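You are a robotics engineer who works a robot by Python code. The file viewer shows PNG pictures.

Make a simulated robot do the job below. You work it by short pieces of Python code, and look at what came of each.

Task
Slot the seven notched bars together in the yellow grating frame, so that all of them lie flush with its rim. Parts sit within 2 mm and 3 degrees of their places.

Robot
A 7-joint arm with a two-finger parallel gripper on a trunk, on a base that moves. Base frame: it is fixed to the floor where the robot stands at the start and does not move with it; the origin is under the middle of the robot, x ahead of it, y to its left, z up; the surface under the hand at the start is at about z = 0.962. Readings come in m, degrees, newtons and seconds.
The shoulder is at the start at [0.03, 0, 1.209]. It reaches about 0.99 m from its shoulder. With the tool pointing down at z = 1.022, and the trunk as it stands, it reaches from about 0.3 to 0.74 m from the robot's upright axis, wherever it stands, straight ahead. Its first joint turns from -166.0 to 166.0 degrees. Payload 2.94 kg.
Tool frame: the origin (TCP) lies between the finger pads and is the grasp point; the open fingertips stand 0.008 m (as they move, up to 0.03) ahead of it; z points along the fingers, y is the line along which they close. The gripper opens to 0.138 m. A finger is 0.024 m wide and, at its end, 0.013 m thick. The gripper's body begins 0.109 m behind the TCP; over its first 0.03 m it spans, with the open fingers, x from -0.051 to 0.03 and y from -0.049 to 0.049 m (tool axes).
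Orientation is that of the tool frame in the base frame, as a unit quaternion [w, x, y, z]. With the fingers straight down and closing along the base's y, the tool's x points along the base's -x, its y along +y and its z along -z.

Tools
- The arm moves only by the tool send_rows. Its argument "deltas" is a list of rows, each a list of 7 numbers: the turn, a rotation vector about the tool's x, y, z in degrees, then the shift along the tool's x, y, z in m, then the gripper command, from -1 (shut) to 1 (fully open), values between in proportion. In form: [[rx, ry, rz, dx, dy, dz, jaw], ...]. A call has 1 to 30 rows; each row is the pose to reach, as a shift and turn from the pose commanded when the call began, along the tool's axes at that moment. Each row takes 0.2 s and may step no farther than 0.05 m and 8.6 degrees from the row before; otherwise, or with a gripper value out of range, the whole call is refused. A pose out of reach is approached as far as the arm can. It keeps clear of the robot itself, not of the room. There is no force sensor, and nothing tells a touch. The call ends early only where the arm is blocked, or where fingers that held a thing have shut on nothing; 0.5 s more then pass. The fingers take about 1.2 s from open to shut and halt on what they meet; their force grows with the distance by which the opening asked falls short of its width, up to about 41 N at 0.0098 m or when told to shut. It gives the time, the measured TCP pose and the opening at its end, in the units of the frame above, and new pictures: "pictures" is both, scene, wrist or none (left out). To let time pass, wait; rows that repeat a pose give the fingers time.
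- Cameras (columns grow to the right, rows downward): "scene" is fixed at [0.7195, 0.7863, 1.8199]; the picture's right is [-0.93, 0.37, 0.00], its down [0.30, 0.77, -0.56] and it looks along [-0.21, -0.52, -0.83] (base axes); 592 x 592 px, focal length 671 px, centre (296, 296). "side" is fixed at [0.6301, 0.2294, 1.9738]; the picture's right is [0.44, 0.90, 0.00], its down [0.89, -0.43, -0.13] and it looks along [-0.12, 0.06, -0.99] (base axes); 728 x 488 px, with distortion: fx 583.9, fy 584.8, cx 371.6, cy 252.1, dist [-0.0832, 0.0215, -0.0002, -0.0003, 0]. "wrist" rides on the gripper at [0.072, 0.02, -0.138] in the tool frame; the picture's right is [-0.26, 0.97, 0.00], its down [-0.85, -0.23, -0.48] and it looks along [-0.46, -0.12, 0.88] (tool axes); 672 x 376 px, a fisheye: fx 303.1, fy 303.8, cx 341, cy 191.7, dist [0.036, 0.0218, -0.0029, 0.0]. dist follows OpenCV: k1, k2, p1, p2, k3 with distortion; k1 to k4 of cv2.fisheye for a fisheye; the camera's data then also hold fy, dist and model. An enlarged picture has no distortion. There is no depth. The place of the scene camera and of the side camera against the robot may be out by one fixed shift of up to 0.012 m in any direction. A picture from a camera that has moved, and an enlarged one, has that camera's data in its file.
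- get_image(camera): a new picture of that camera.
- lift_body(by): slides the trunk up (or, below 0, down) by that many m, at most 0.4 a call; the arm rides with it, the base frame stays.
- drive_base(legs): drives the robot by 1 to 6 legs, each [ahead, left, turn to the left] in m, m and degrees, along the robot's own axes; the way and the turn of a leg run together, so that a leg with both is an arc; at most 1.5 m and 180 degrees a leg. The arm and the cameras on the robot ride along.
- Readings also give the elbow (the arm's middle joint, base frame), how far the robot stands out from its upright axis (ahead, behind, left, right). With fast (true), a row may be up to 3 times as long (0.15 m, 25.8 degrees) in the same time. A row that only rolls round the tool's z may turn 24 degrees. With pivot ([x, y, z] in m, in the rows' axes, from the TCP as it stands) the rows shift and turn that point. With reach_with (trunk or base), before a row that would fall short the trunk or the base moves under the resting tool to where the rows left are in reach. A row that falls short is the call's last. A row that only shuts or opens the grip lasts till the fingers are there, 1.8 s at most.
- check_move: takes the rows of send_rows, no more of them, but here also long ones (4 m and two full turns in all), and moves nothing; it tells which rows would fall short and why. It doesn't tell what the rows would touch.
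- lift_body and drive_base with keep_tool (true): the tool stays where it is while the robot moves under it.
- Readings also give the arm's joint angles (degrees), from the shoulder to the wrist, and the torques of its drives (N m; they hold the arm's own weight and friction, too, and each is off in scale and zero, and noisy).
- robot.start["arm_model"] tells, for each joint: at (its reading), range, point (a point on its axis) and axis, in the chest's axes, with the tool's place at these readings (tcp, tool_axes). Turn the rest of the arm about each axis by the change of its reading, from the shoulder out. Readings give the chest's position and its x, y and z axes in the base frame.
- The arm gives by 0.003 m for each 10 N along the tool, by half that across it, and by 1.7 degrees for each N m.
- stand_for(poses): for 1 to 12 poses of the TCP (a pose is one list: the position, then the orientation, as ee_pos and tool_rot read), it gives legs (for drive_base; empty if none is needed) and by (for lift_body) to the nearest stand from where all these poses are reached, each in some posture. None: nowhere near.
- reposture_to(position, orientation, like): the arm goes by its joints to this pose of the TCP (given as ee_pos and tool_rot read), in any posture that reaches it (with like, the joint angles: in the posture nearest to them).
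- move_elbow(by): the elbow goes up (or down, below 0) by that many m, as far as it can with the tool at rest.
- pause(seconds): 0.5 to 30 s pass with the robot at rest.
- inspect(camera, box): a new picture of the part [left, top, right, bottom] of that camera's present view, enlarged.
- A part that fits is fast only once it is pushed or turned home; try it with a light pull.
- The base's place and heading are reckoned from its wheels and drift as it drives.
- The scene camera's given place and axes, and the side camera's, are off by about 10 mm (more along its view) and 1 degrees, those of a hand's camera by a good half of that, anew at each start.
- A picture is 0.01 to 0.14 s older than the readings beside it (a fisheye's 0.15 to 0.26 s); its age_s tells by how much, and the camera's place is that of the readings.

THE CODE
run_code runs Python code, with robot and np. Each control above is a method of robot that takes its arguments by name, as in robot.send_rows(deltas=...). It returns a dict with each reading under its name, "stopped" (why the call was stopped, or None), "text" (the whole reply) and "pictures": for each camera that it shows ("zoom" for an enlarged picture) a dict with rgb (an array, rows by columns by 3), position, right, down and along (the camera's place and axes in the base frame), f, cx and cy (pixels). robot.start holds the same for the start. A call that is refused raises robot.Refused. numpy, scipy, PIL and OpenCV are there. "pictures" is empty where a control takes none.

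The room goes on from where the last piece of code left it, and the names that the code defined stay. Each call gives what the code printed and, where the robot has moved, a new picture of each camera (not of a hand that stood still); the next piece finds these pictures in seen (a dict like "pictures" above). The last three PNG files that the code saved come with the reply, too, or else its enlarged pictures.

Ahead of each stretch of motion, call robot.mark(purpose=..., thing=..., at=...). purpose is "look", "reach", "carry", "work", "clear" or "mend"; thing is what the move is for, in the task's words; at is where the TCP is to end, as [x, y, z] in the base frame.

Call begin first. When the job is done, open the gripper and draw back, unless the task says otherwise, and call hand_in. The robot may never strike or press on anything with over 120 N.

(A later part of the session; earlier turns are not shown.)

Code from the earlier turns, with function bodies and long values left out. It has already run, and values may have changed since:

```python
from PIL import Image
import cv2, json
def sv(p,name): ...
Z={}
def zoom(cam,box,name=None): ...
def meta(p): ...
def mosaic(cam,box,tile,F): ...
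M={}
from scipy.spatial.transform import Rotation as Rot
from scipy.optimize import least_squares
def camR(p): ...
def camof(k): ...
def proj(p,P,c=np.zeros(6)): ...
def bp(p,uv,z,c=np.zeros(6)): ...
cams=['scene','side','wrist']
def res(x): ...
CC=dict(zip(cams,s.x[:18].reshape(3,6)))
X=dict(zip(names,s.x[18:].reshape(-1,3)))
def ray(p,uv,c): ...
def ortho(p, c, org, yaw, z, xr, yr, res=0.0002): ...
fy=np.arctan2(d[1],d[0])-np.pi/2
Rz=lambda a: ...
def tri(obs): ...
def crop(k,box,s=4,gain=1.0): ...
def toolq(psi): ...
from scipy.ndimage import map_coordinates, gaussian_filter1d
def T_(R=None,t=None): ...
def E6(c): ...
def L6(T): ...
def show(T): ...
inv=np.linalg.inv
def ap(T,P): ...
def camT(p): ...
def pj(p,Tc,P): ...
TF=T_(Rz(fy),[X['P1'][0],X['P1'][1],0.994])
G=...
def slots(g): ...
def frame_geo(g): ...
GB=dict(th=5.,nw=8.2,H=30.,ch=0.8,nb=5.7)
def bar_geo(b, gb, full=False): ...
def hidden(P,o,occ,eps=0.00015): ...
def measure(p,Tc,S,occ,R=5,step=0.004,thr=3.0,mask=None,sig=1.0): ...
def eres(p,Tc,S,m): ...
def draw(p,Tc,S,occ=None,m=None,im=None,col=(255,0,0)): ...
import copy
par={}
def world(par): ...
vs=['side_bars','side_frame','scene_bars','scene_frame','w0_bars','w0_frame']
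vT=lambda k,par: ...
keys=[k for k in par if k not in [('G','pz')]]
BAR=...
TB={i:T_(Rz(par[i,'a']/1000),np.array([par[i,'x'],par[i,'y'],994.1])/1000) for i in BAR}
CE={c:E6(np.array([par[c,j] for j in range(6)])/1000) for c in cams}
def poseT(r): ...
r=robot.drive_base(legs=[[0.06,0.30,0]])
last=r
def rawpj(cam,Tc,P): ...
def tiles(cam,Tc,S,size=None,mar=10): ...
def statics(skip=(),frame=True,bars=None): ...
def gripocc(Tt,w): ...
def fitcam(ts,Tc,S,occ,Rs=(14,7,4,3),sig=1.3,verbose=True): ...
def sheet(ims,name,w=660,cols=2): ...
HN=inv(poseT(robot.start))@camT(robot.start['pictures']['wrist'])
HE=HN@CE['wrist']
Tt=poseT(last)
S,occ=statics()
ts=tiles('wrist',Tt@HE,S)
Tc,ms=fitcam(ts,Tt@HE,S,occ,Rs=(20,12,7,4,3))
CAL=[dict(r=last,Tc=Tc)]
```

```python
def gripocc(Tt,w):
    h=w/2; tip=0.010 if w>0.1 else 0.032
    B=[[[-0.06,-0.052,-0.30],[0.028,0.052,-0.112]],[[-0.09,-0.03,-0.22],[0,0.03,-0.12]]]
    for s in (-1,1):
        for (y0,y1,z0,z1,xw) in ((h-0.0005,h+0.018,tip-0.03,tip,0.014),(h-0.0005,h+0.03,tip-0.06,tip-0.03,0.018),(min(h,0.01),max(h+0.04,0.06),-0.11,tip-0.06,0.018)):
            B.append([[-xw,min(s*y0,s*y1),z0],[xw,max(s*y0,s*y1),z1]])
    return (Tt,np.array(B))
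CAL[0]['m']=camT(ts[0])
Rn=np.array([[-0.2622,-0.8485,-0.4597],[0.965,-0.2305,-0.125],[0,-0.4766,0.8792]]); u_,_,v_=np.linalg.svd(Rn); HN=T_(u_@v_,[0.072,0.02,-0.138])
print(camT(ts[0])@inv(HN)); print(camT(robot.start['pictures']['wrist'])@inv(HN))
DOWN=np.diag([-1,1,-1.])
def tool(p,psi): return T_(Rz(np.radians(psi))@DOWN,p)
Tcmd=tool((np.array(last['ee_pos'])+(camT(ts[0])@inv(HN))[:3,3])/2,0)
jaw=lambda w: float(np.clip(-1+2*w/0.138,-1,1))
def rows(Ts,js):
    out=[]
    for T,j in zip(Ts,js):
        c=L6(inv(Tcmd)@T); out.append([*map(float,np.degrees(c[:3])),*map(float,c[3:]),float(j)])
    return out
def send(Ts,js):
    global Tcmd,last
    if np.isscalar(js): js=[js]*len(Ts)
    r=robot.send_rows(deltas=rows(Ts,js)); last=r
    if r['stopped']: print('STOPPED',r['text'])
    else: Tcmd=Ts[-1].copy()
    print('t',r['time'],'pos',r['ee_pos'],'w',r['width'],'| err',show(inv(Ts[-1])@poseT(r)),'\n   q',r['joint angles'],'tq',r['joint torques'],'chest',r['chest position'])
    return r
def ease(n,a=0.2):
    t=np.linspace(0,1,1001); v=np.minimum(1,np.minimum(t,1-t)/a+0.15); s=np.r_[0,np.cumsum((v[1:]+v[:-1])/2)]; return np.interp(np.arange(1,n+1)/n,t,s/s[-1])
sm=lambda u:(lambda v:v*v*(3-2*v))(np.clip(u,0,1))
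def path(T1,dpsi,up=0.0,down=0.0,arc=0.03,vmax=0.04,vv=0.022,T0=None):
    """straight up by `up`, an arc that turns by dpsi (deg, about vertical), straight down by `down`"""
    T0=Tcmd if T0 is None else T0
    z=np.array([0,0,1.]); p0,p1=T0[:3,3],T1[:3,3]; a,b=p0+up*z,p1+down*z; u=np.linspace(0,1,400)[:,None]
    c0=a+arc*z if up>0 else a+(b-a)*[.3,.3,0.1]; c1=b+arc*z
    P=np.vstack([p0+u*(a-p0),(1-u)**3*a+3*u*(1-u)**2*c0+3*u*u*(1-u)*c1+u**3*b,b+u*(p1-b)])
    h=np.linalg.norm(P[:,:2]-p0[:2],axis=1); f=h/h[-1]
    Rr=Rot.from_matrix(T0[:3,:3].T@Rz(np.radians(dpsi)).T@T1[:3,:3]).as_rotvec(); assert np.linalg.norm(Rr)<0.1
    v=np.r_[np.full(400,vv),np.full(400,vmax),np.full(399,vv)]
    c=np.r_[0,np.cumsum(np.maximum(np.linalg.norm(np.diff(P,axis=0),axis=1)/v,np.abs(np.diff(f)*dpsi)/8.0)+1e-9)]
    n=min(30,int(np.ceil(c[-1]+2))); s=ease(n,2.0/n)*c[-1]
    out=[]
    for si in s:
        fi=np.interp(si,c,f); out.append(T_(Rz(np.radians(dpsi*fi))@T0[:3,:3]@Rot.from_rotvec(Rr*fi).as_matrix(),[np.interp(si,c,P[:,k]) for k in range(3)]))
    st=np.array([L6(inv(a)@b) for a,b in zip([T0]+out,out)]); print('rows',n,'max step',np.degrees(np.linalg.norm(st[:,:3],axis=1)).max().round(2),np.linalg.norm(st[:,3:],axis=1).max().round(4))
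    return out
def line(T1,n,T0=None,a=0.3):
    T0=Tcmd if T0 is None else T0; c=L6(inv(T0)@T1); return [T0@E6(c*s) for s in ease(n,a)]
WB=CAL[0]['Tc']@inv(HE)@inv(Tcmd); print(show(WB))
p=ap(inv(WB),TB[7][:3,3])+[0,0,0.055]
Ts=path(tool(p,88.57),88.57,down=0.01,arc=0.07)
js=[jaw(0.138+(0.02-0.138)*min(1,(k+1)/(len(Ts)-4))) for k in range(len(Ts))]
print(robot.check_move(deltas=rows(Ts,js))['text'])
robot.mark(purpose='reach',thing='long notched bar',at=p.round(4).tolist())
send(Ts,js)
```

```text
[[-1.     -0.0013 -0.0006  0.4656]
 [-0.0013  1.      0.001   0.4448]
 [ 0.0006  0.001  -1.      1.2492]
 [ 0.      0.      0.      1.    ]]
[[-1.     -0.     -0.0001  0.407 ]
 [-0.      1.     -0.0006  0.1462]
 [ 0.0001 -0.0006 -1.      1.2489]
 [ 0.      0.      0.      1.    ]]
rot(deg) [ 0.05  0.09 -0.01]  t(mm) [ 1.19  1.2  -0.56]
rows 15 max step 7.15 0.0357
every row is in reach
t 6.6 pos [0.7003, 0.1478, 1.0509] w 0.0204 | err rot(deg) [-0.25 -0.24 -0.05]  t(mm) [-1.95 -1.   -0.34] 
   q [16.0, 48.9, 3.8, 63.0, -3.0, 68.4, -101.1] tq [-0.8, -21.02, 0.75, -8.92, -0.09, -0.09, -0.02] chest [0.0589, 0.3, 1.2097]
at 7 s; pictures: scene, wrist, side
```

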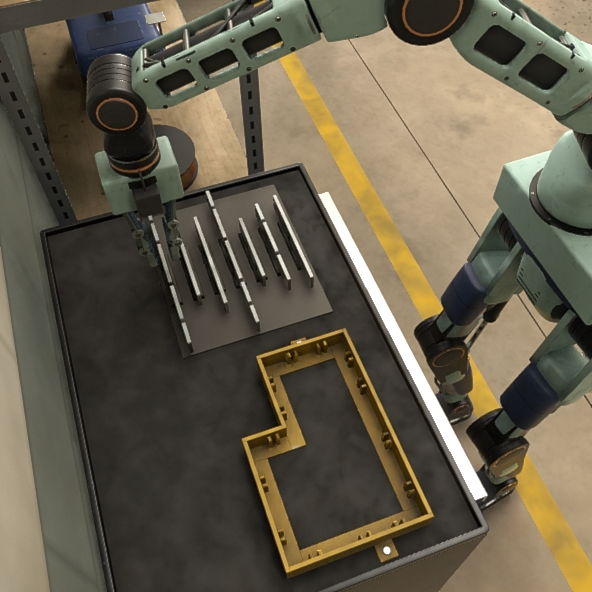

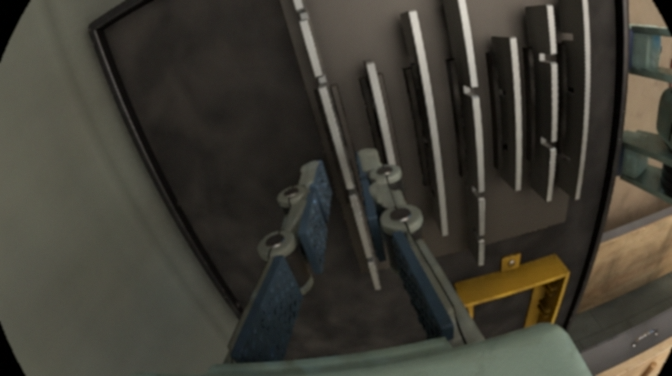

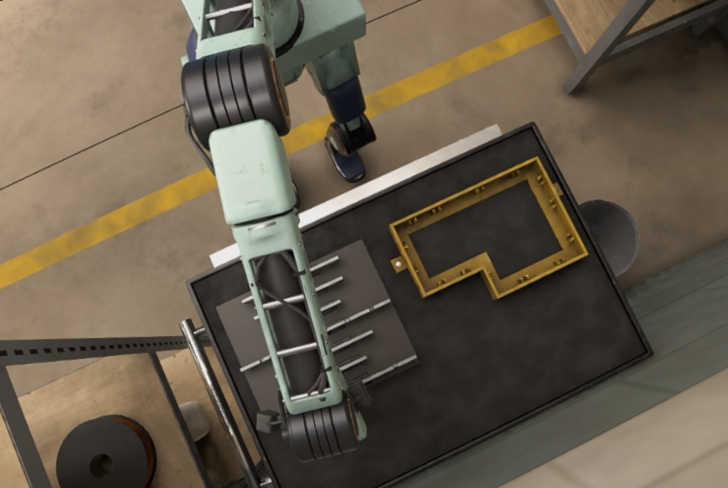

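```python
def meas_tool(p): return camT(p)@inv(HN)
Tm=meas_tool(seen['wrist']); print('meta vs cmd',show(inv(Tcmd)@Tm))
Tt=WB@Tm; S,occ=statics(); occ.append(gripocc(Tt,last['width']))
ts=tiles('wrist',Tt@HE,S,size=(170,170)); print(len(ts), show(inv(Tcmd)@meas_tool(ts[0])), show(inv(Tcmd)@meas_tool(ts[-1])))
Tc,ms=fitcam(ts,Tt@HE,S,occ,Rs=(30,20,12,7,4,3))
print(show(inv(Tt)@Tc@inv(HE)))
sheet([draw(p,Tc,S,occ,m) for p,m in zip(ts,ms)],'a.png',cols=3,w=600)
zoom('scene',[110,195,210,295],'s_f1'); zoom('wrist',[270,130,430,290],'w_f1')
```

```text
meta vs cmd rot(deg) [-0.2   0.06 -0.12]  t(mm) [ 0.06 -0.81  0.6 ]
6 rot(deg) [-0.2   0.06 -0.12]  t(mm) [ 0.06 -0.81  0.6 ] rot(deg) [-0.2   0.06 -0.12]  t(mm) [ 0.06 -0.81  0.6 ]
fit n 777 med 0.15 sd [0.235 0.222 0.185 0.047 0.064 0.054]
rot(deg) [-0.2  -0.12 -0.09]  t(mm) [ 3.2   2.49 -2.88]
at 7 s; pictures: a.png, s_f1.png, w_f1.png
```

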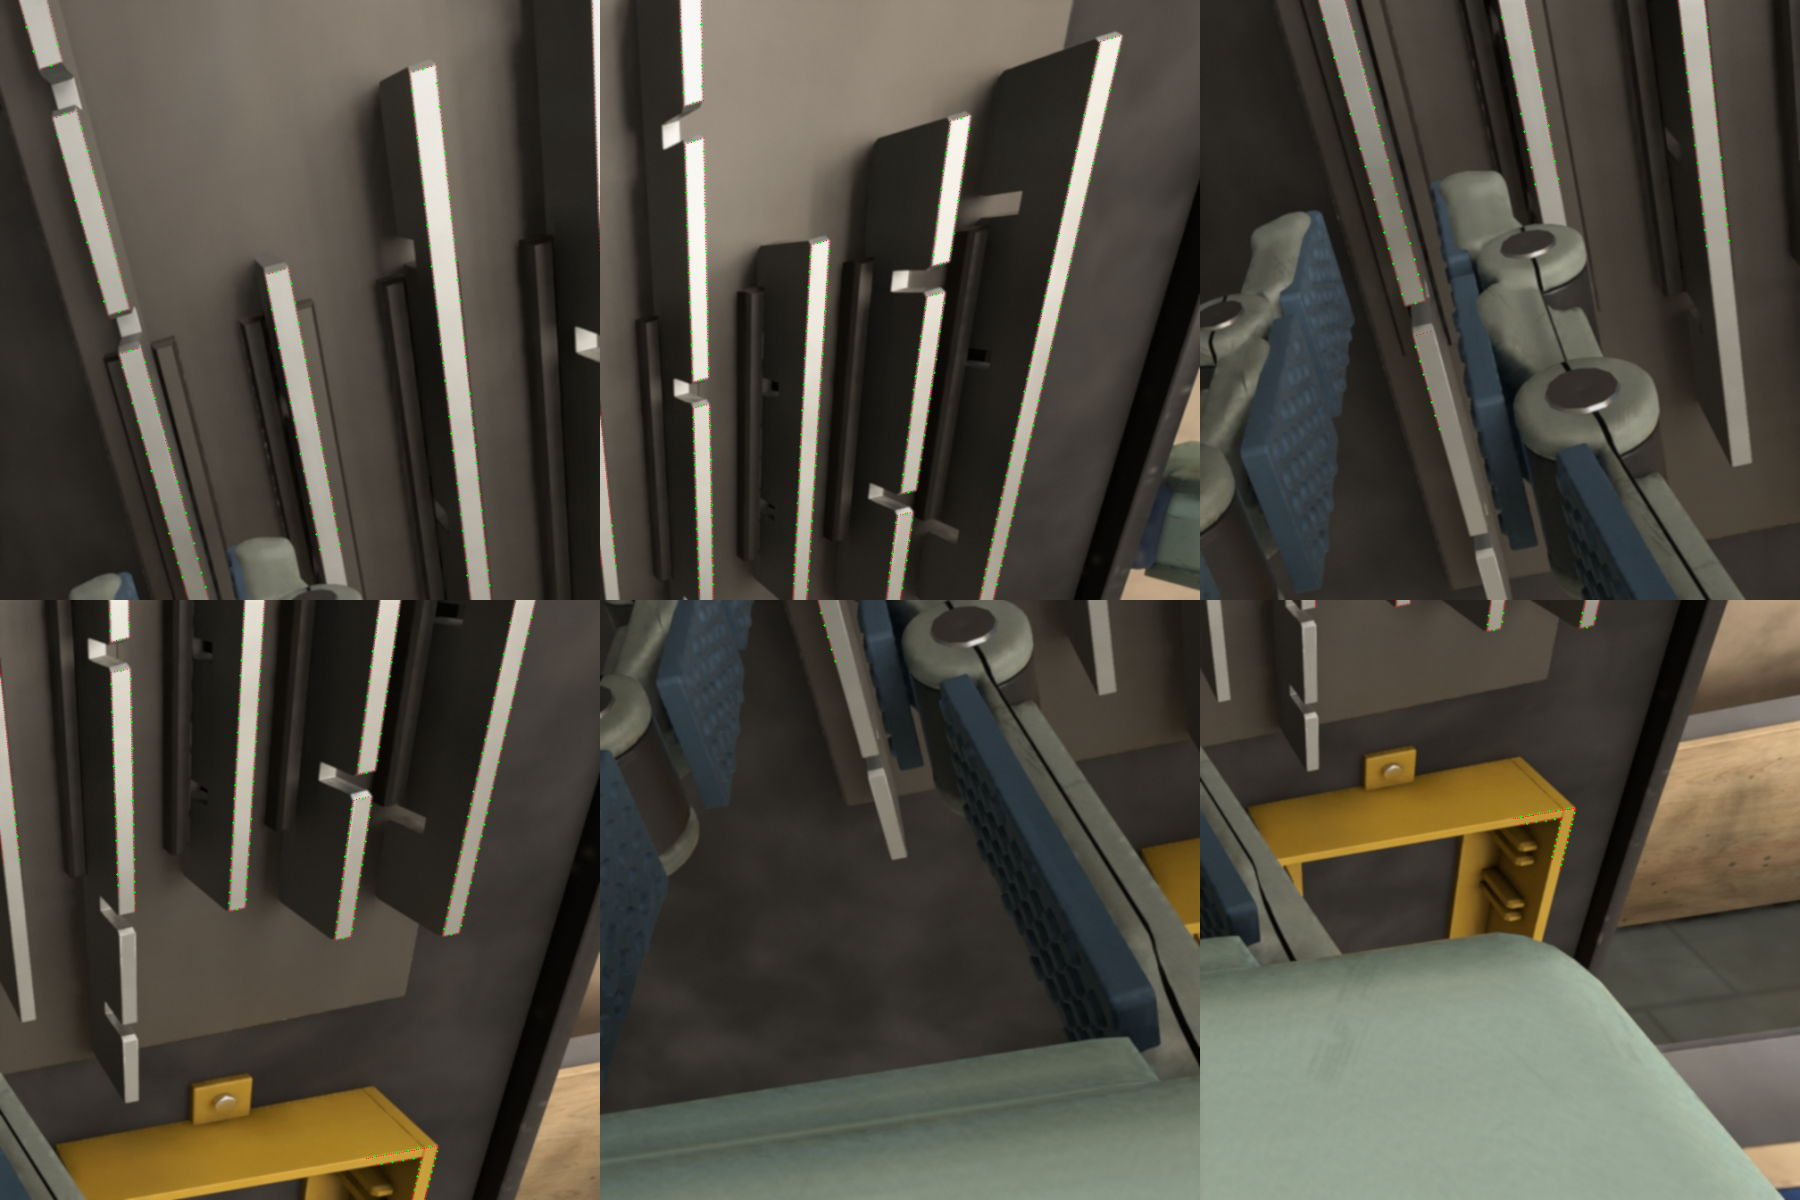

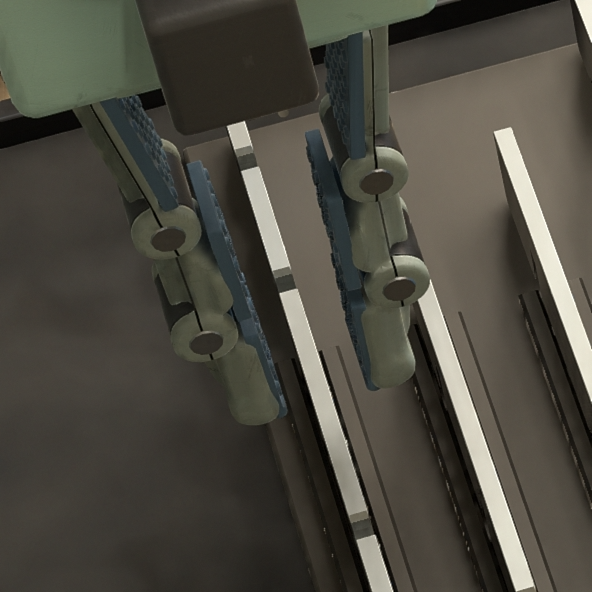

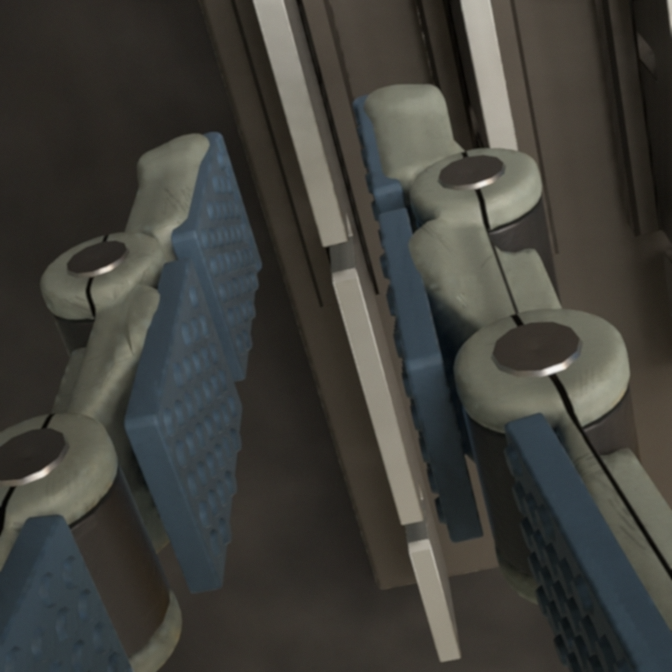

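```python
CAL[0]['cmd']=tool((np.array(CAL[0]['r']['ee_pos'])+(CAL[0]['m']@inv(HN))[:3,3])/2,0)
CAL.append(dict(r=last,Tc=Tc,m=camT(ts[0]),cmd=Tcmd.copy()))
TS={c:camT(robot.start['pictures'][c])@CE[c] for c in ('scene','side')}
Tt=Tc@inv(HE)
def f(x):
    c=x[:3];hw,hy=x[3:]
    P=lambda sx,sy: ap(Tt,(c+[sx*hw,sy*hy,0])/1000)
    return np.r_[pj(Z['s_f1'],TS['scene'],P(-1,-1))-(287,412),pj(Z['s_f1'],TS['scene'],P(-1,1))-(369,388),pj(Z['w_f1'],Tc,P(1,-1))-(219,133),pj(Z['w_f1'],Tc,P(-1,-1))-(262,265),pj(Z['w_f1'],Tc,P(1,1))-(353,100)]
s=least_squares(f,[0,0,28,12,10]); print(s.x,s.fun); tipW=ap(Tt,s.x[:3]/1000); print('tip W',tipW,'in bar',ap(inv(TB[7]),tipW))
def handeye(verbose=True):
    def f(x):
        H=HN@E6(x[:6]/1000); W=E6(x[6:]/1000); r=[]
        for c in CAL:
            T=inv(W)@c['Tc']@inv(H)
            for Tm,sr,st in ((c['cmd'],3,0.7),(c['m']@inv(HN),2.5,0.8),(poseT(c['r']),2.5,0.8)):
                e=L6(inv(Tm)@T)*1000; r+=list(e[:3]/sr)+list(e[3:]/st)
        r+=list(x[:3]/7)+list(x[3:6]/5)+list(x[6:8]/4)
        tp=ap(H,TIPC)*1000; r+=list(tp[:2]/0.25)+[(tp[2]-29)/1.5]
        return np.array(r)
    s=least_squares(f,np.zeros(12)); H=HN@E6(s.x[:6]/1000); W=E6(s.x[6:]/1000)
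    if verbose:
        print('HE',show(E6(s.x[:6]/1000)),'\nWB',show(W),'tip',ap(H,TIPC))
        for c in CAL: print('  vs cmd',show(inv(c['cmd'])@inv(W)@c['Tc']@inv(H)))
    return H,W
TIPC=ap(inv(Tc),tipW)
H_,W_=handeye(); print(ap(inv(W_),TB[7][:3,3]))
print('tool in bar',show(inv(TB[7]@tool([0,0,0],90))@Tc@inv(H_)))
```

```text
[-0.3058 -1.1355 28.0458 11.9599 10.5174] [-0.2257 -0.0426 -0.6163  0.2251  0.6184 -0.2605 -0.5296  0.2188  0.399  -0.0387]
tip W [0.7012 0.143  1.0233] in bar [-0.0007 -0.0029  0.0292]
HE rot(deg) [-0.07  0.41 -0.64]  t(mm) [-3.1  -3.29 -6.15] 
WB rot(deg) [-0.21  0.13 -0.27]  t(mm) [-1.37 -3.72  3.72] tip [0.     0.0001 0.0293]
  vs cmd rot(deg) [-0.07  0.11  0.04]  t(mm) [-0.05  0.17  0.58]
  vs cmd rot(deg) [-0.17 -0.18 -0.17]  t(mm) [-0.4 -0.5 -0.5]
[0.7004 0.1494 0.9925]
tool in bar rot(deg) [-0.29  0.04  0.1 ]  t(mm) [  2.91   0.46 -58.58]
at 7 s; pictures: none, as the robot has not moved
```

```python
HE,WB=H_,W_
T1=Tcmd.copy(); T1[:3,3]+=[0.0007,0.0029,-0.047]
Ts=line(T1,4)+[T1]
robot.mark(purpose='reach',thing='long notched bar',at=T1[:3,3].round(4).tolist())
send(Ts,[jaw(0.02)]*4+[-1])
```

```text
t 8.4 pos [0.7005, 0.149, 1.0035] w 0.0045 | err rot(deg) [-0.25 -0.24 -0.13]  t(mm) [-0.23 -0.54  0.06] 
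   q [15.9, 51.6, 3.9, 66.0, -3.4, 62.6, -100.7] tq [-0.25, -20.88, 1.24, -8.35, -0.09, 0.3, -0.06] chest [0.0592, 0.2999, 1.2097]
at 8 s; pictures: scene, wrist, side
```

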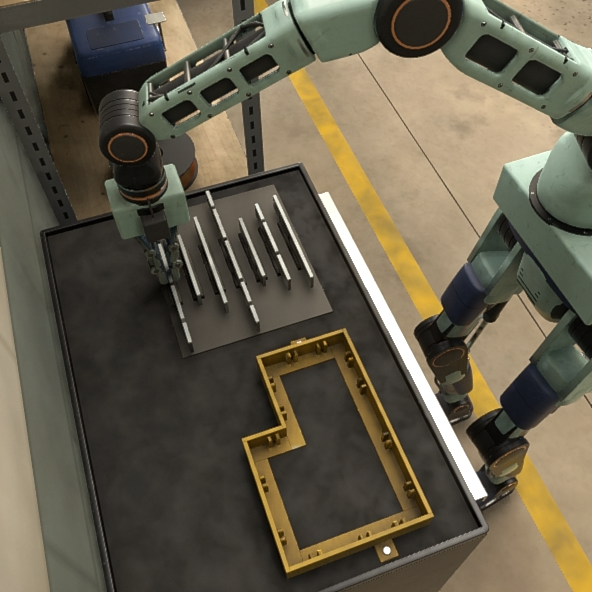

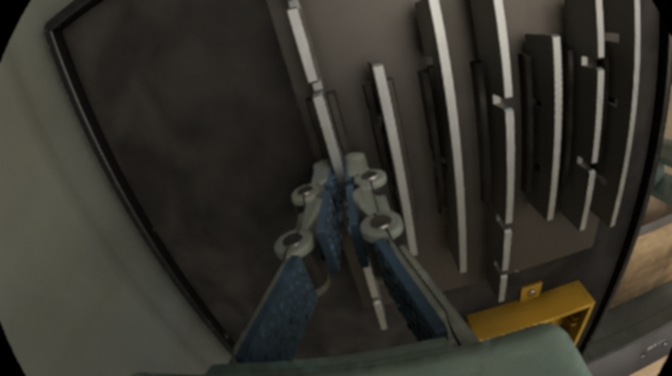

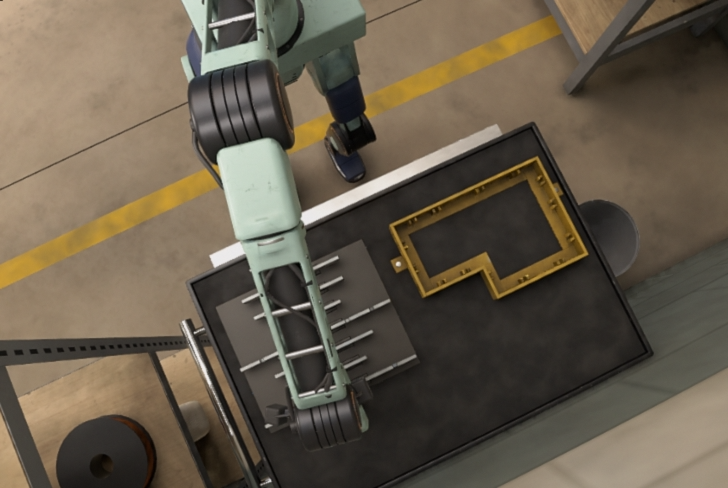

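```python
def gripocc(Tt,w):
    h=w/2; tip=0.010 if w>0.1 else 0.031
    B=[[[-0.03,-0.05,-0.17],[0.03,0.05,-0.109]],[[-0.055,-0.02,-0.17],[0,0.02,-0.12]]]
    for s in (-1,1):
        for (y0,y1,z0,z1,xw) in ((h-0.0002,h+0.015,tip-0.062,tip,0.013),(h+0.004,h+0.024,tip-0.07,tip-0.02,0.018),(h+0.008,max(h+0.03,0.04),-0.07,tip-0.06,0.014),(0.018,max(h+0.03,0.045),-0.11,-0.07,0.014)):
            B.append([[-xw,min(s*y0,s*y1),z0],[xw,max(s*y0,s*y1),z1]])
    return (Tt,np.array(B))
def linkocc(a,b,r):
    z=(b-a)/np.linalg.norm(b-a); x=np.cross([0,0,1],z); x/=np.linalg.norm(x)
    return (T_(np.c_[x,np.cross(z,x),z],a),np.array([[[-r,-r,-r],[r,r,np.linalg.norm(b-a)+r]]]))
def armocc(Tt):
    el=np.array(last['elbow']); sh=np.array(last['chest position'])+[0.03,0,0]
    return [(Tt,np.array([[[-0.042,-0.042,-0.3],[0.042,0.042,-0.16]],[[0.03,-0.01,-0.19],[0.105,0.05,-0.125]]])),linkocc(el,ap(Tt,[0,0,-0.272]),0.048),linkocc(sh,el,0.058)]
def fitbar(i,T,views,Rs=(12,7,4,3),full=True,verbose=True):
    S,B=bar_geo(BAR[i],GB,full); S0,_=bar_geo(BAR[i],GB)
    for R in Rs:
        Su=S if R<=4 else S0
        ms=[measure(p,Tc,ap(T,Su),occ+[(T,B)],R=R,sig=1.2,thr=1.5) for p,Tc,occ in views]
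        for m in ms:   # short end edges carry the lengthwise place
            m['w']=m['w']*np.where(np.linalg.norm(Su[m['idx'],1]-Su[m['idx'],0],axis=1)<0.006,2,1)*np.where(m['idx']>=len(S0),0.6,1)
        s=least_squares(lambda x:np.concatenate([eres(p,Tc,ap(T@E6(x/1000),Su),m) for (p,Tc,_),m in zip(views,ms)]+[x*[0.02,0.1,0.02,0.05,0.05,0.05]]),np.zeros(6),loss='soft_l1' if R>7 else 'cauchy',f_scale=0.5)
        T=T@E6(s.x/1000)
    if verbose: print('bar fit n',[len(m['t']) for m in ms],'med',np.round(np.median(np.abs(s.fun)),2),'sd',np.round(np.sqrt(np.diag(inv(s.jac.T@s.jac)))*0.5,2))
    return T,ms
SLOT={7:(40,142.5,0),4:(85,142.5,180),2:(150,197.5,180),1:(95,240,-90),5:(95,170,90),6:(67.5,85,-90),3:(67.5,40,90)}
def slotT(i): x,y,a=SLOT[i]; return TF@T_(Rz(np.radians(a)),[x/1000,y/1000,0])
def inslot(i,T):
    St=slotT(i); r=Rot.from_matrix(TF[:3,:3].T@T[:3,:3]@St[:3,:3].T@TF[:3,:3]).as_rotvec(); L=BAR[i]['L']/2000
    P=np.array([[0,0,0],[0,-L,-.03],[0,L,-.03]]); d=(ap(T,P)-ap(St,P))@TF[:3,:3]*1000
    print(f'bar {i} vs slot (frame axes): rot',np.degrees(r).round(2),'top mid',d[0].round(2),'low ends',d[1].round(2),d[2].round(2))
def observe(i=None,Tb=None,cal=True,pic=True,Rs=(24,14,7,4,3),Rb=(12,7,4,3)):
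    global OB
    Tt=WB@Tcmd; skip=() if i is None else (i,)
    S,occ=statics(skip); w=last['width']
    if i is not None:
        Sb,Bb=bar_geo(BAR[i],GB,True); held=Tb is None
        if held: Tb=Tt@HE@BC
    near=S[np.linalg.norm(S.mean(1)[:,:2]-Tt[:2,3],axis=1)<0.22]
    ts=tiles('wrist',Tt@HE,near if i is None else np.vstack([near,ap(Tb,Sb)]),size=(180,180))
    oc=occ+[gripocc(Tt,w)]+([] if i is None else [(Tb,Bb+np.array([[-1],[1]])*0.001)])
    Tc,ms=fitcam(ts,Tt@HE,S,oc,Rs=Rs); Tt=Tc@inv(HE); print('tool vs cmd',show(inv(WB@Tcmd)@Tt))
    if cal: CAL.append(dict(r=last,Tc=Tc,m=camT(ts[0]),cmd=Tcmd.copy()))
    ims=[draw(p,Tc,S,oc,m) for p,m in zip(ts,ms)]; OB=dict(Tc=Tc,Tt=Tt,ts=ts)
    if i is not None:
        if held: Tb=Tc@BC
        oc=occ+[gripocc(Tt,w)]; views=[(p,Tc,oc) for p in ts]
        for c in ('scene','side'): views+=[(p,TS[c],oc+armocc(Tt)) for p in tiles(c,TS[c],ap(Tb,Sb),mar=6)]
        Tb,mb=fitbar(i,Tb,views,Rs=Rb); OB.update(Tb=Tb,views=views)
        ims=[draw(p,Tv,ap(Tb,Sb),o+[(Tb,Bb)],m,im=ims[k] if k<len(ims) else None) for k,((p,Tv,o),m) in enumerate(zip(views,mb)) if len(m['t'])>3]
        print('bar in tool',np.round(ap(inv(Tt),Tb[:3,3])*1000,2),'long axis',np.round(np.degrees(Tt[:3,:3].T@Tb[:3,1]),2),'up axis',np.round(np.degrees(Tt[:3,:3].T@Tb[:3,2]),2))
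    if pic: sheet(ims,'a.png',cols=3,w=520)
    return OB
observe(7,TB[7]); print(show(inv(TB[7])@OB['Tb'])); BC=inv(OB['Tc'])@OB['Tb']
HE,WB=handeye()
```

```text
fit n 872 med 0.22 sd [0.242 0.235 0.194 0.03  0.058 0.056]
tool vs cmd rot(deg) [ 0.12 -0.04 -0.08]  t(mm) [-0.53  0.46  0.97]
bar fit n [72, 0, 0, 32, 19, 0, 95, 145, 48, 60] med 0.22 sd [0.79 1.34 0.16 0.01 0.02 0.08]
bar in tool [-0.05  0.39 10.08] long axis [-57.3    0.1   -0.16] up axis [  0.16  -0.57 -57.29]
rot(deg) [-0.01  0.56 -0.08]  t(mm) [-1.27 -0.03  0.03]
HE rot(deg) [ 0.    0.34 -0.72]  t(mm) [-2.84 -2.99 -6.12] 
WB rot(deg) [-0.14  0.08 -0.32]  t(mm) [-0.97 -1.62  2.59] tip [-0.      0.0001  0.0293]
  vs cmd rot(deg) [-0.07  0.06  0.03]  t(mm) [-0.14  0.06  0.42]
  vs cmd rot(deg) [-0.29 -0.19 -0.17]  t(mm) [-0.17 -0.85 -0.87]
  vs cmd rot(deg) [-0.   -0.06 -0.08]  t(mm) [-0.23  0.15  0.6 ]
at 8 s; pictures: a.png
```

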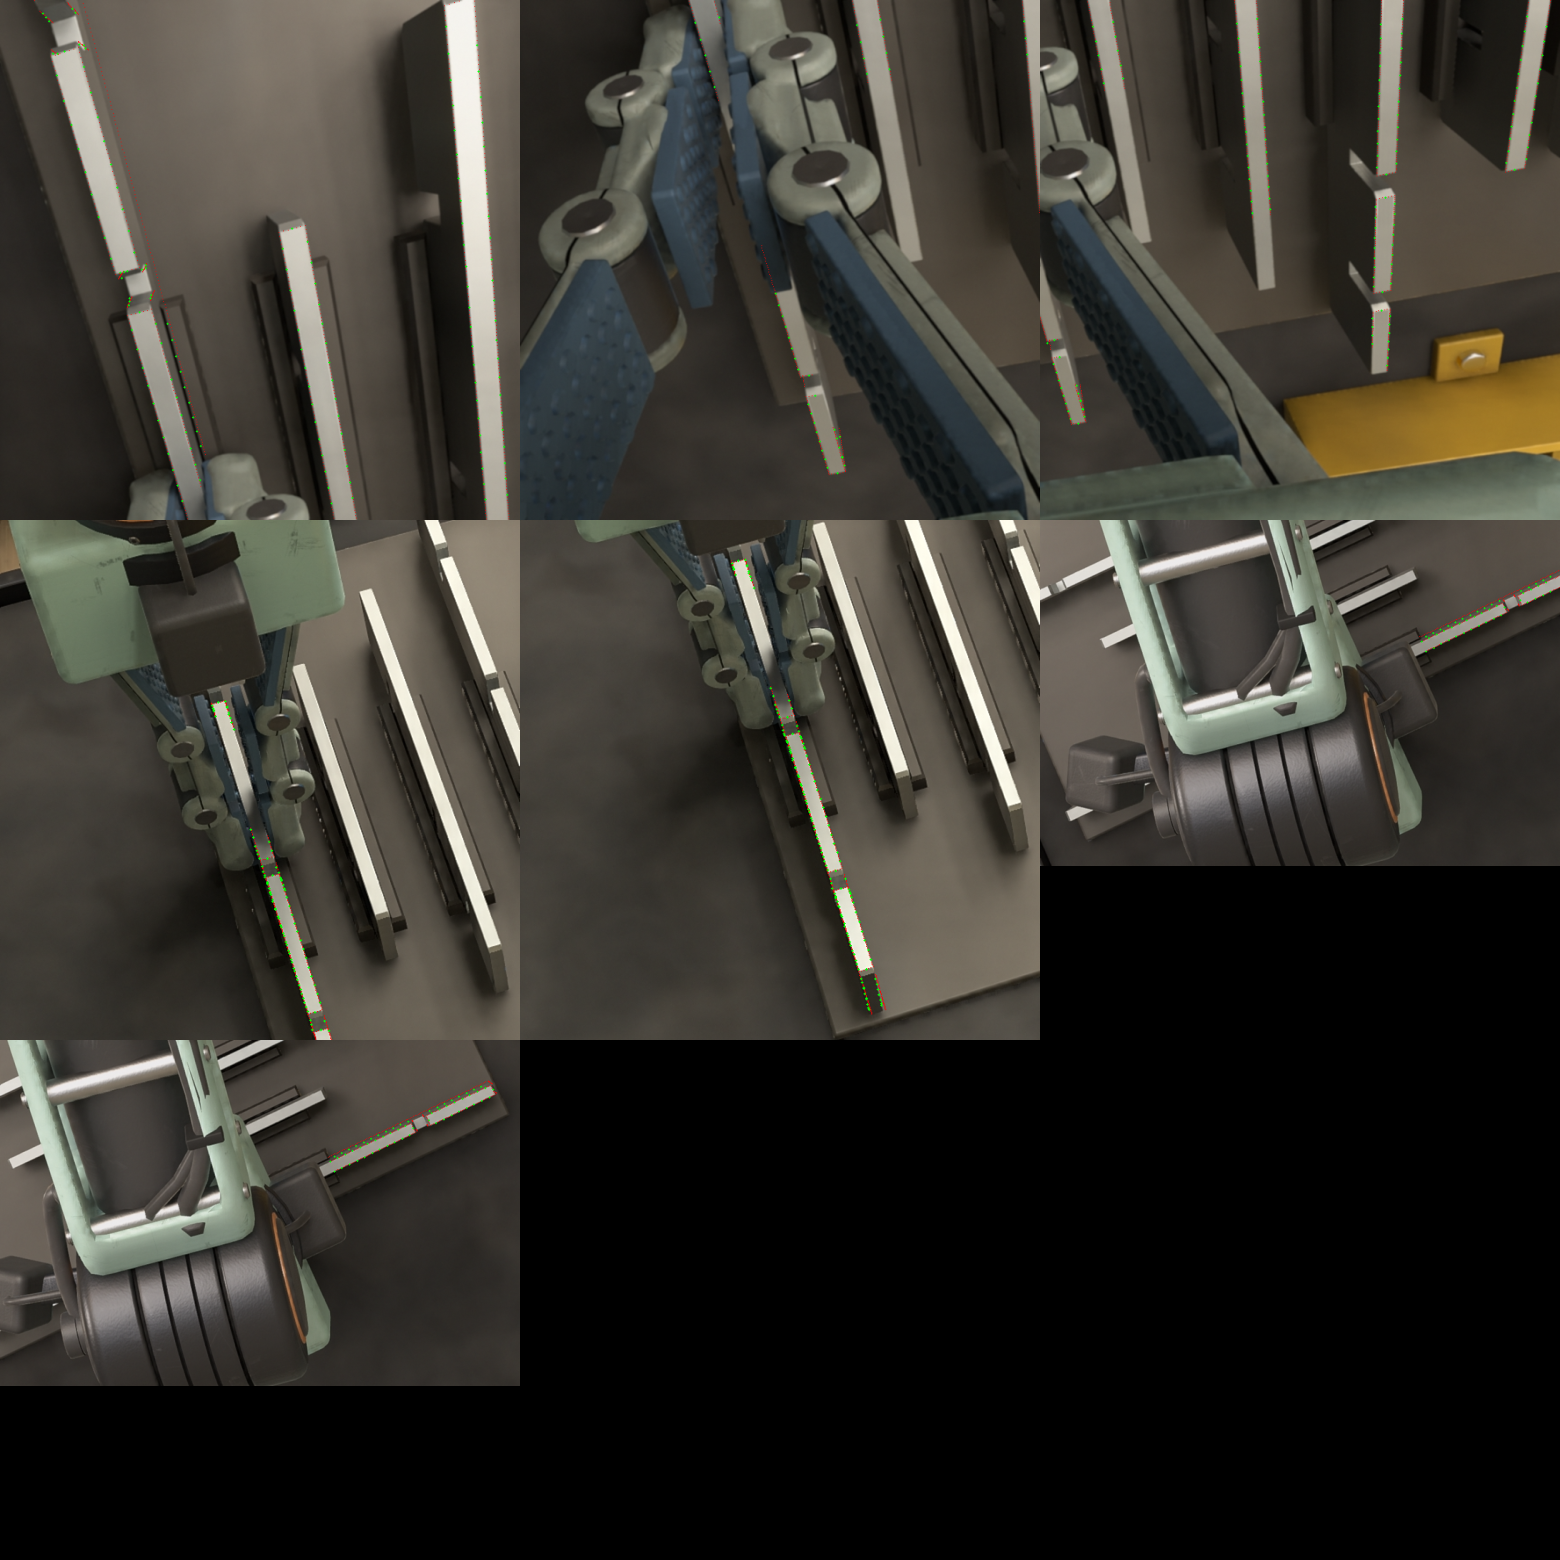

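```python
def goal(i,h):
    """commanded tool pose that holds bar i h above its place"""
    return inv(WB)@T_(t=[0,0,h])@slotT(i)@inv(BC)@inv(HE)
T1=goal(7,0.034); print(T1)
Ts=path(T1,0,up=0.04,down=0.012,arc=0.035,vmax=0.04,vv=0.018)
print(robot.check_move(deltas=rows(Ts,[-1]*len(Ts)))['text'])
robot.mark(purpose='carry',thing='long notched bar',at=goal(7,0)[:3,3].round(4).tolist())
send(Ts,-1)
observe(7); print('slip',show(inv(BC)@inv(OB['Tc'])@OB['Tb'])); inslot(7,OB['Tb'])
```

```text
[[-0.0219 -0.9997  0.0099  0.5304]
 [-0.9998  0.0219  0.001   0.4849]
 [-0.0012 -0.0098 -1.      1.0374]
 [ 0.      0.      0.      1.    ]]
rows 15 max step 0.06 0.0372
every row is in reach
t 11.8 pos [0.5325, 0.4855, 1.0362] w 0.0045 | err rot(deg) [-0.16 -0.02 -0.28]  t(mm) [-0.65 -2.07  1.21] 
   q [-16.0, 27.2, 8.6, 104.7, -5.3, 48.0, -61.9] tq [-0.01, -16.23, 1.75, -8.58, 0.06, -0.03, -0.08] chest [0.0594, 0.3009, 1.2092]
fit n 489 med 0.17 sd [0.343 0.394 0.311 0.093 0.102 0.038]
tool vs cmd rot(deg) [ 0.05 -0.01 -0.16]  t(mm) [-0.43 -0.87 -1.83]
bar fit n [35, 72, 0, 25, 20, 76, 65, 52] med 0.2 sd [0.86 1.11 0.17 0.01 0.04 0.06]
bar in tool [ 0.14  0.16 12.03] long axis [-57.3    0.09   0.11] up axis [ -0.1    5.94 -56.99]
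slip rot(deg) [-0.18 -6.44 -0.05]  t(mm) [ 0.27 -0.28 -1.96]
bar 7 vs slot (frame axes): rot [-0.16 -6.49  0.11] top mid [ 1.14  0.15 33.88] low ends [ 4.77  0.07 34.47] [ 4.27  0.07 33.67]
at 12 s; pictures: scene, wrist, side, a.png
```

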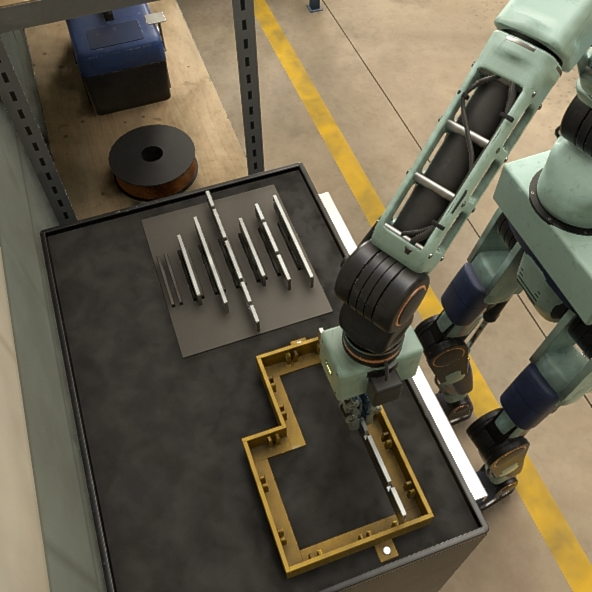

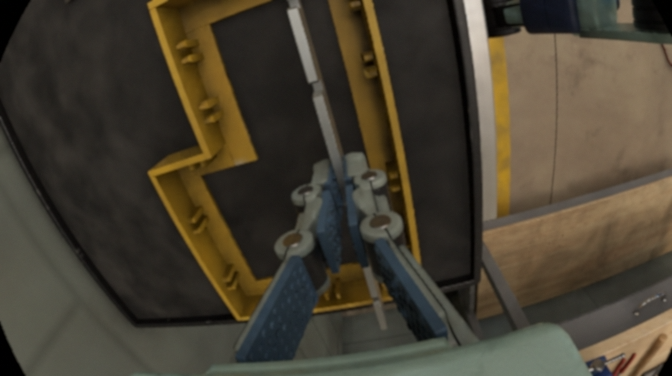

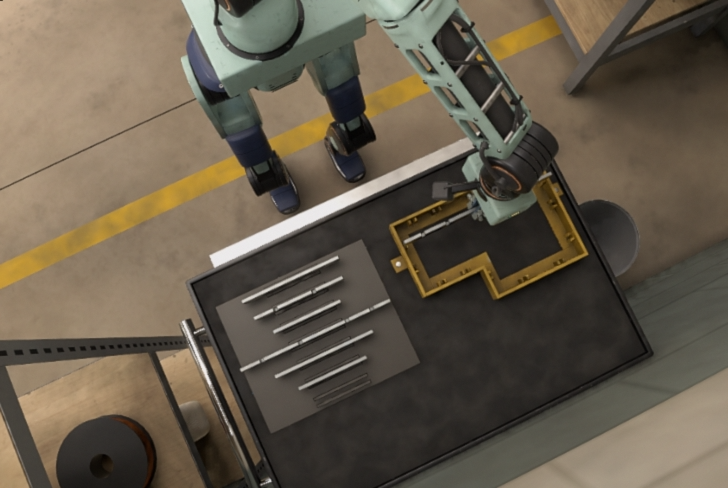

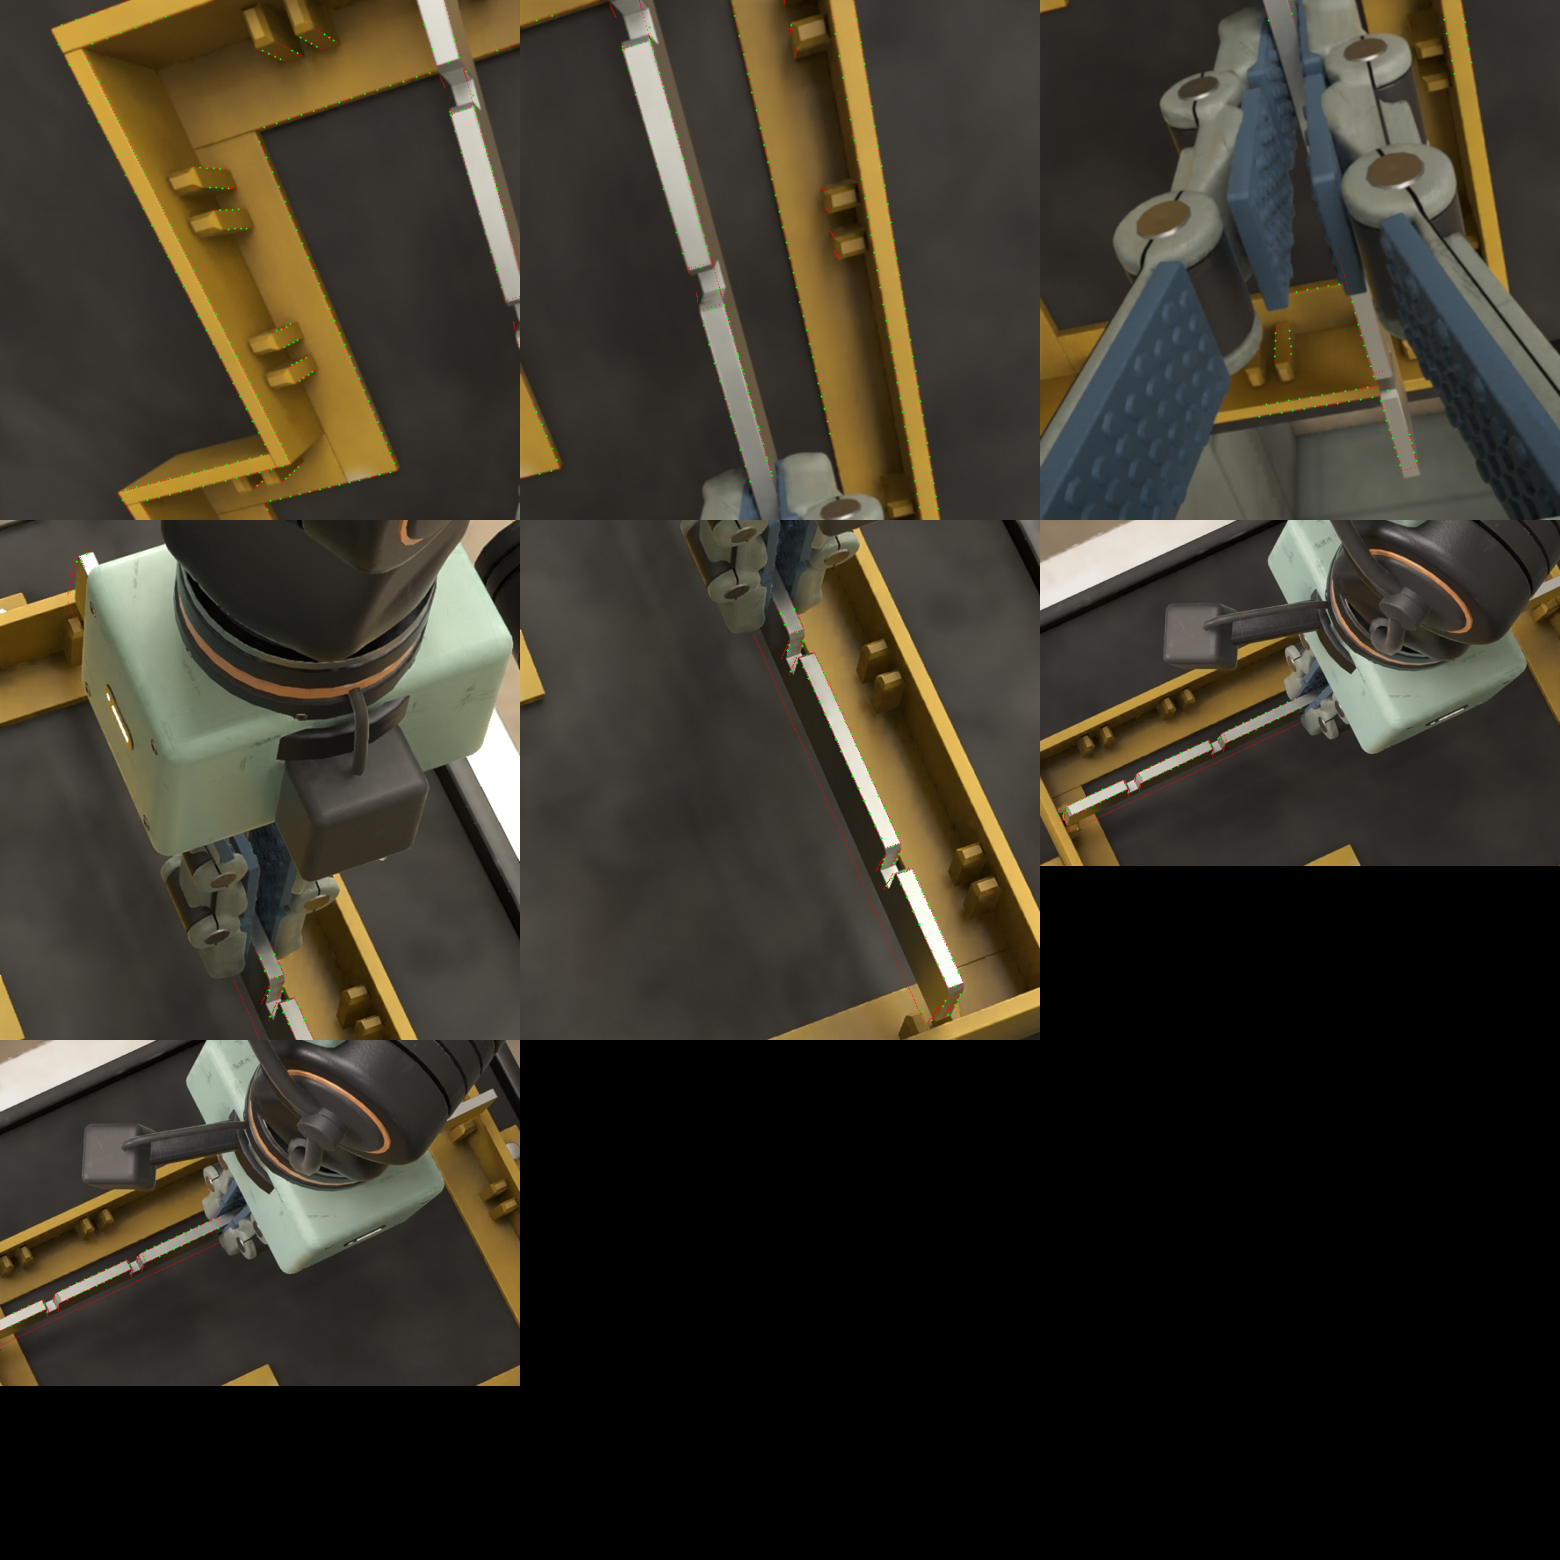

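```python
def fitbar(i,T,views,Rs=(12,7,4,4,3),full=True,verbose=True):
    S,B=bar_geo(BAR[i],GB,full); S0,_=bar_geo(BAR[i],GB)
    for R in Rs:
        Su=S if R<=4 else S0
        ms=[measure(p,Tc,ap(T,Su),occ+[(T,B)],R=R,sig=1.2,thr=1.5) for p,Tc,occ in views]
        for m in ms:
            m['w']=m['w']*np.where(np.linalg.norm(Su[m['idx'],1]-Su[m['idx'],0],axis=1)<0.006,2,1)*np.where(m['idx']>=len(S0),0.6,1)
        k=np.array([1,0 if R>4 else 1,1,1,1,1])
        s=least_squares(lambda x:np.concatenate([eres(p,Tc,ap(T@E6(k*x/1000),Su),m) for (p,Tc,_),m in zip(views,ms)]+[x*[0.01,0.03,0.01,0.03,0.03,0.03]]*6),np.zeros(6),loss='soft_l1' if R>7 else 'cauchy',f_scale=0.5)
        T=T@E6(k*s.x/1000)
    if verbose: print('bar fit n',[len(m['t']) for m in ms],'med',np.round(np.median(np.abs(s.fun)),2),'sd',np.round(np.sqrt(np.diag(inv(s.jac.T@s.jac)))*0.5,2))
    return T,ms
V=OB['views']; nw=len(OB['ts']); Tc=OB['Tc']
for nm,v in (('wrist',V[:nw]),('fixed',V[nw:]),('all',V)):
    T,mb=fitbar(7,Tc@BC,v); print(nm,'slip',show(inv(BC)@inv(Tc)@T)); inslot(7,T)
Sb,Bb=bar_geo(BAR[7],GB,True); S,occ=statics((7,))
print('meta',show(inv(Tcmd)@meas_tool(OB['ts'][0])))
sheet([draw(p,Tv,np.vstack([S,ap(T,Sb)]),o+[(T,Bb)],m) for (p,Tv,o),m in zip(V,mb)][:6],'a.png',cols=3,w=672)
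```

```text
bar fit n [40, 83, 0, 34] med 0.07 sd [0.81 1.06 0.19 0.02 0.02 0.07]
wrist slip rot(deg) [ 0.01 -1.42 -0.04]  t(mm) [ 0.   -0.07  0.15]
bar 7 vs slot (frame axes): rot [ 0.02 -1.47  0.13] top mid [ 0.87  0.36 36.  ] low ends [ 1.94  0.37 35.96] [ 1.34  0.37 36.05]
bar fit n [28, 116, 88, 79] med 0.08 sd [1.   1.43 0.29 0.03 0.03 0.1 ]
fixed slip rot(deg) [ 0.07 -1.14 -0.09]  t(mm) [ 0.22 -0.21 -2.2 ]
bar 7 vs slot (frame axes): rot [ 0.09 -1.19  0.08] top mid [ 1.09  0.22 33.64] low ends [ 1.9   0.26 33.44] [ 1.52  0.26 33.85]
bar fit n [40, 82, 0, 26, 30, 115, 88, 79] med 0.13 sd [0.8  0.92 0.14 0.01 0.03 0.06]
all slip rot(deg) [-0.15 -1.23 -0.06]  t(mm) [ 0.27 -0.26 -1.84]
bar 7 vs slot (frame axes): rot [-0.14 -1.28  0.11] top mid [ 1.13  0.16 34.  ] low ends [ 2.05  0.09 34.35] [ 1.56  0.09 33.66]
meta rot(deg) [-0.18 -0.1  -0.19]  t(mm) [ 0.44 -1.75  1.55]
at 12 s; pictures: none, as the robot has not moved
```

```python
Tf,_=fitbar(7,Tc@BC,V[nw:]); Tw,_=fitbar(7,Tc@BC,V[:nw])
Tc2=Tc.copy(); Tc2[:3,3]+=Tf[:3,3]-Tw[:3,3]
oc=occ+[gripocc(Tc2@inv(HE),last['width']),(Tf,Bb+np.array([[-1],[1]])*0.001)]
Tc3,ms=fitcam(OB['ts'],Tc2,S,oc,Rs=(7,4,3,3)); print(show(inv(Tc@inv(HE))@Tc3@inv(HE)))
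sheet([draw(p,Tc3,S,oc,m,im=draw(p,Tc2,S,oc,col=(0,0,255))) for p,m in zip(OB['ts'],ms)],'b.png',cols=2,w=800)
for p in OB['ts']: print(p['box'],p['f'],p['cx'],p['cy'],p['rgb'].shape)
```

```text
bar fit n [28, 116, 88, 79] med 0.08 sd [1.   1.43 0.29 0.03 0.03 0.1 ]
bar fit n [40, 83, 0, 34] med 0.07 sd [0.81 1.06 0.19 0.02 0.02 0.07]
fit n 493 med 0.17 sd [0.341 0.394 0.309 0.093 0.101 0.037]
rot(deg) [-0.  0.  0.]  t(mm) [-0. -0. -0.]
[134, 0, 314, 180] 816.5 744.8 695.7 (672, 672, 3)
[254, 0, 434, 180] 961.1 324.0 708.8 (672, 672, 3)
[134, 159, 314, 339] 873.9 750.3 124.0 (672, 672, 3)
[254, 159, 434, 339] 1023.9 324.2 117.9 (672, 672, 3)
at 12 s; pictures: b.png
```

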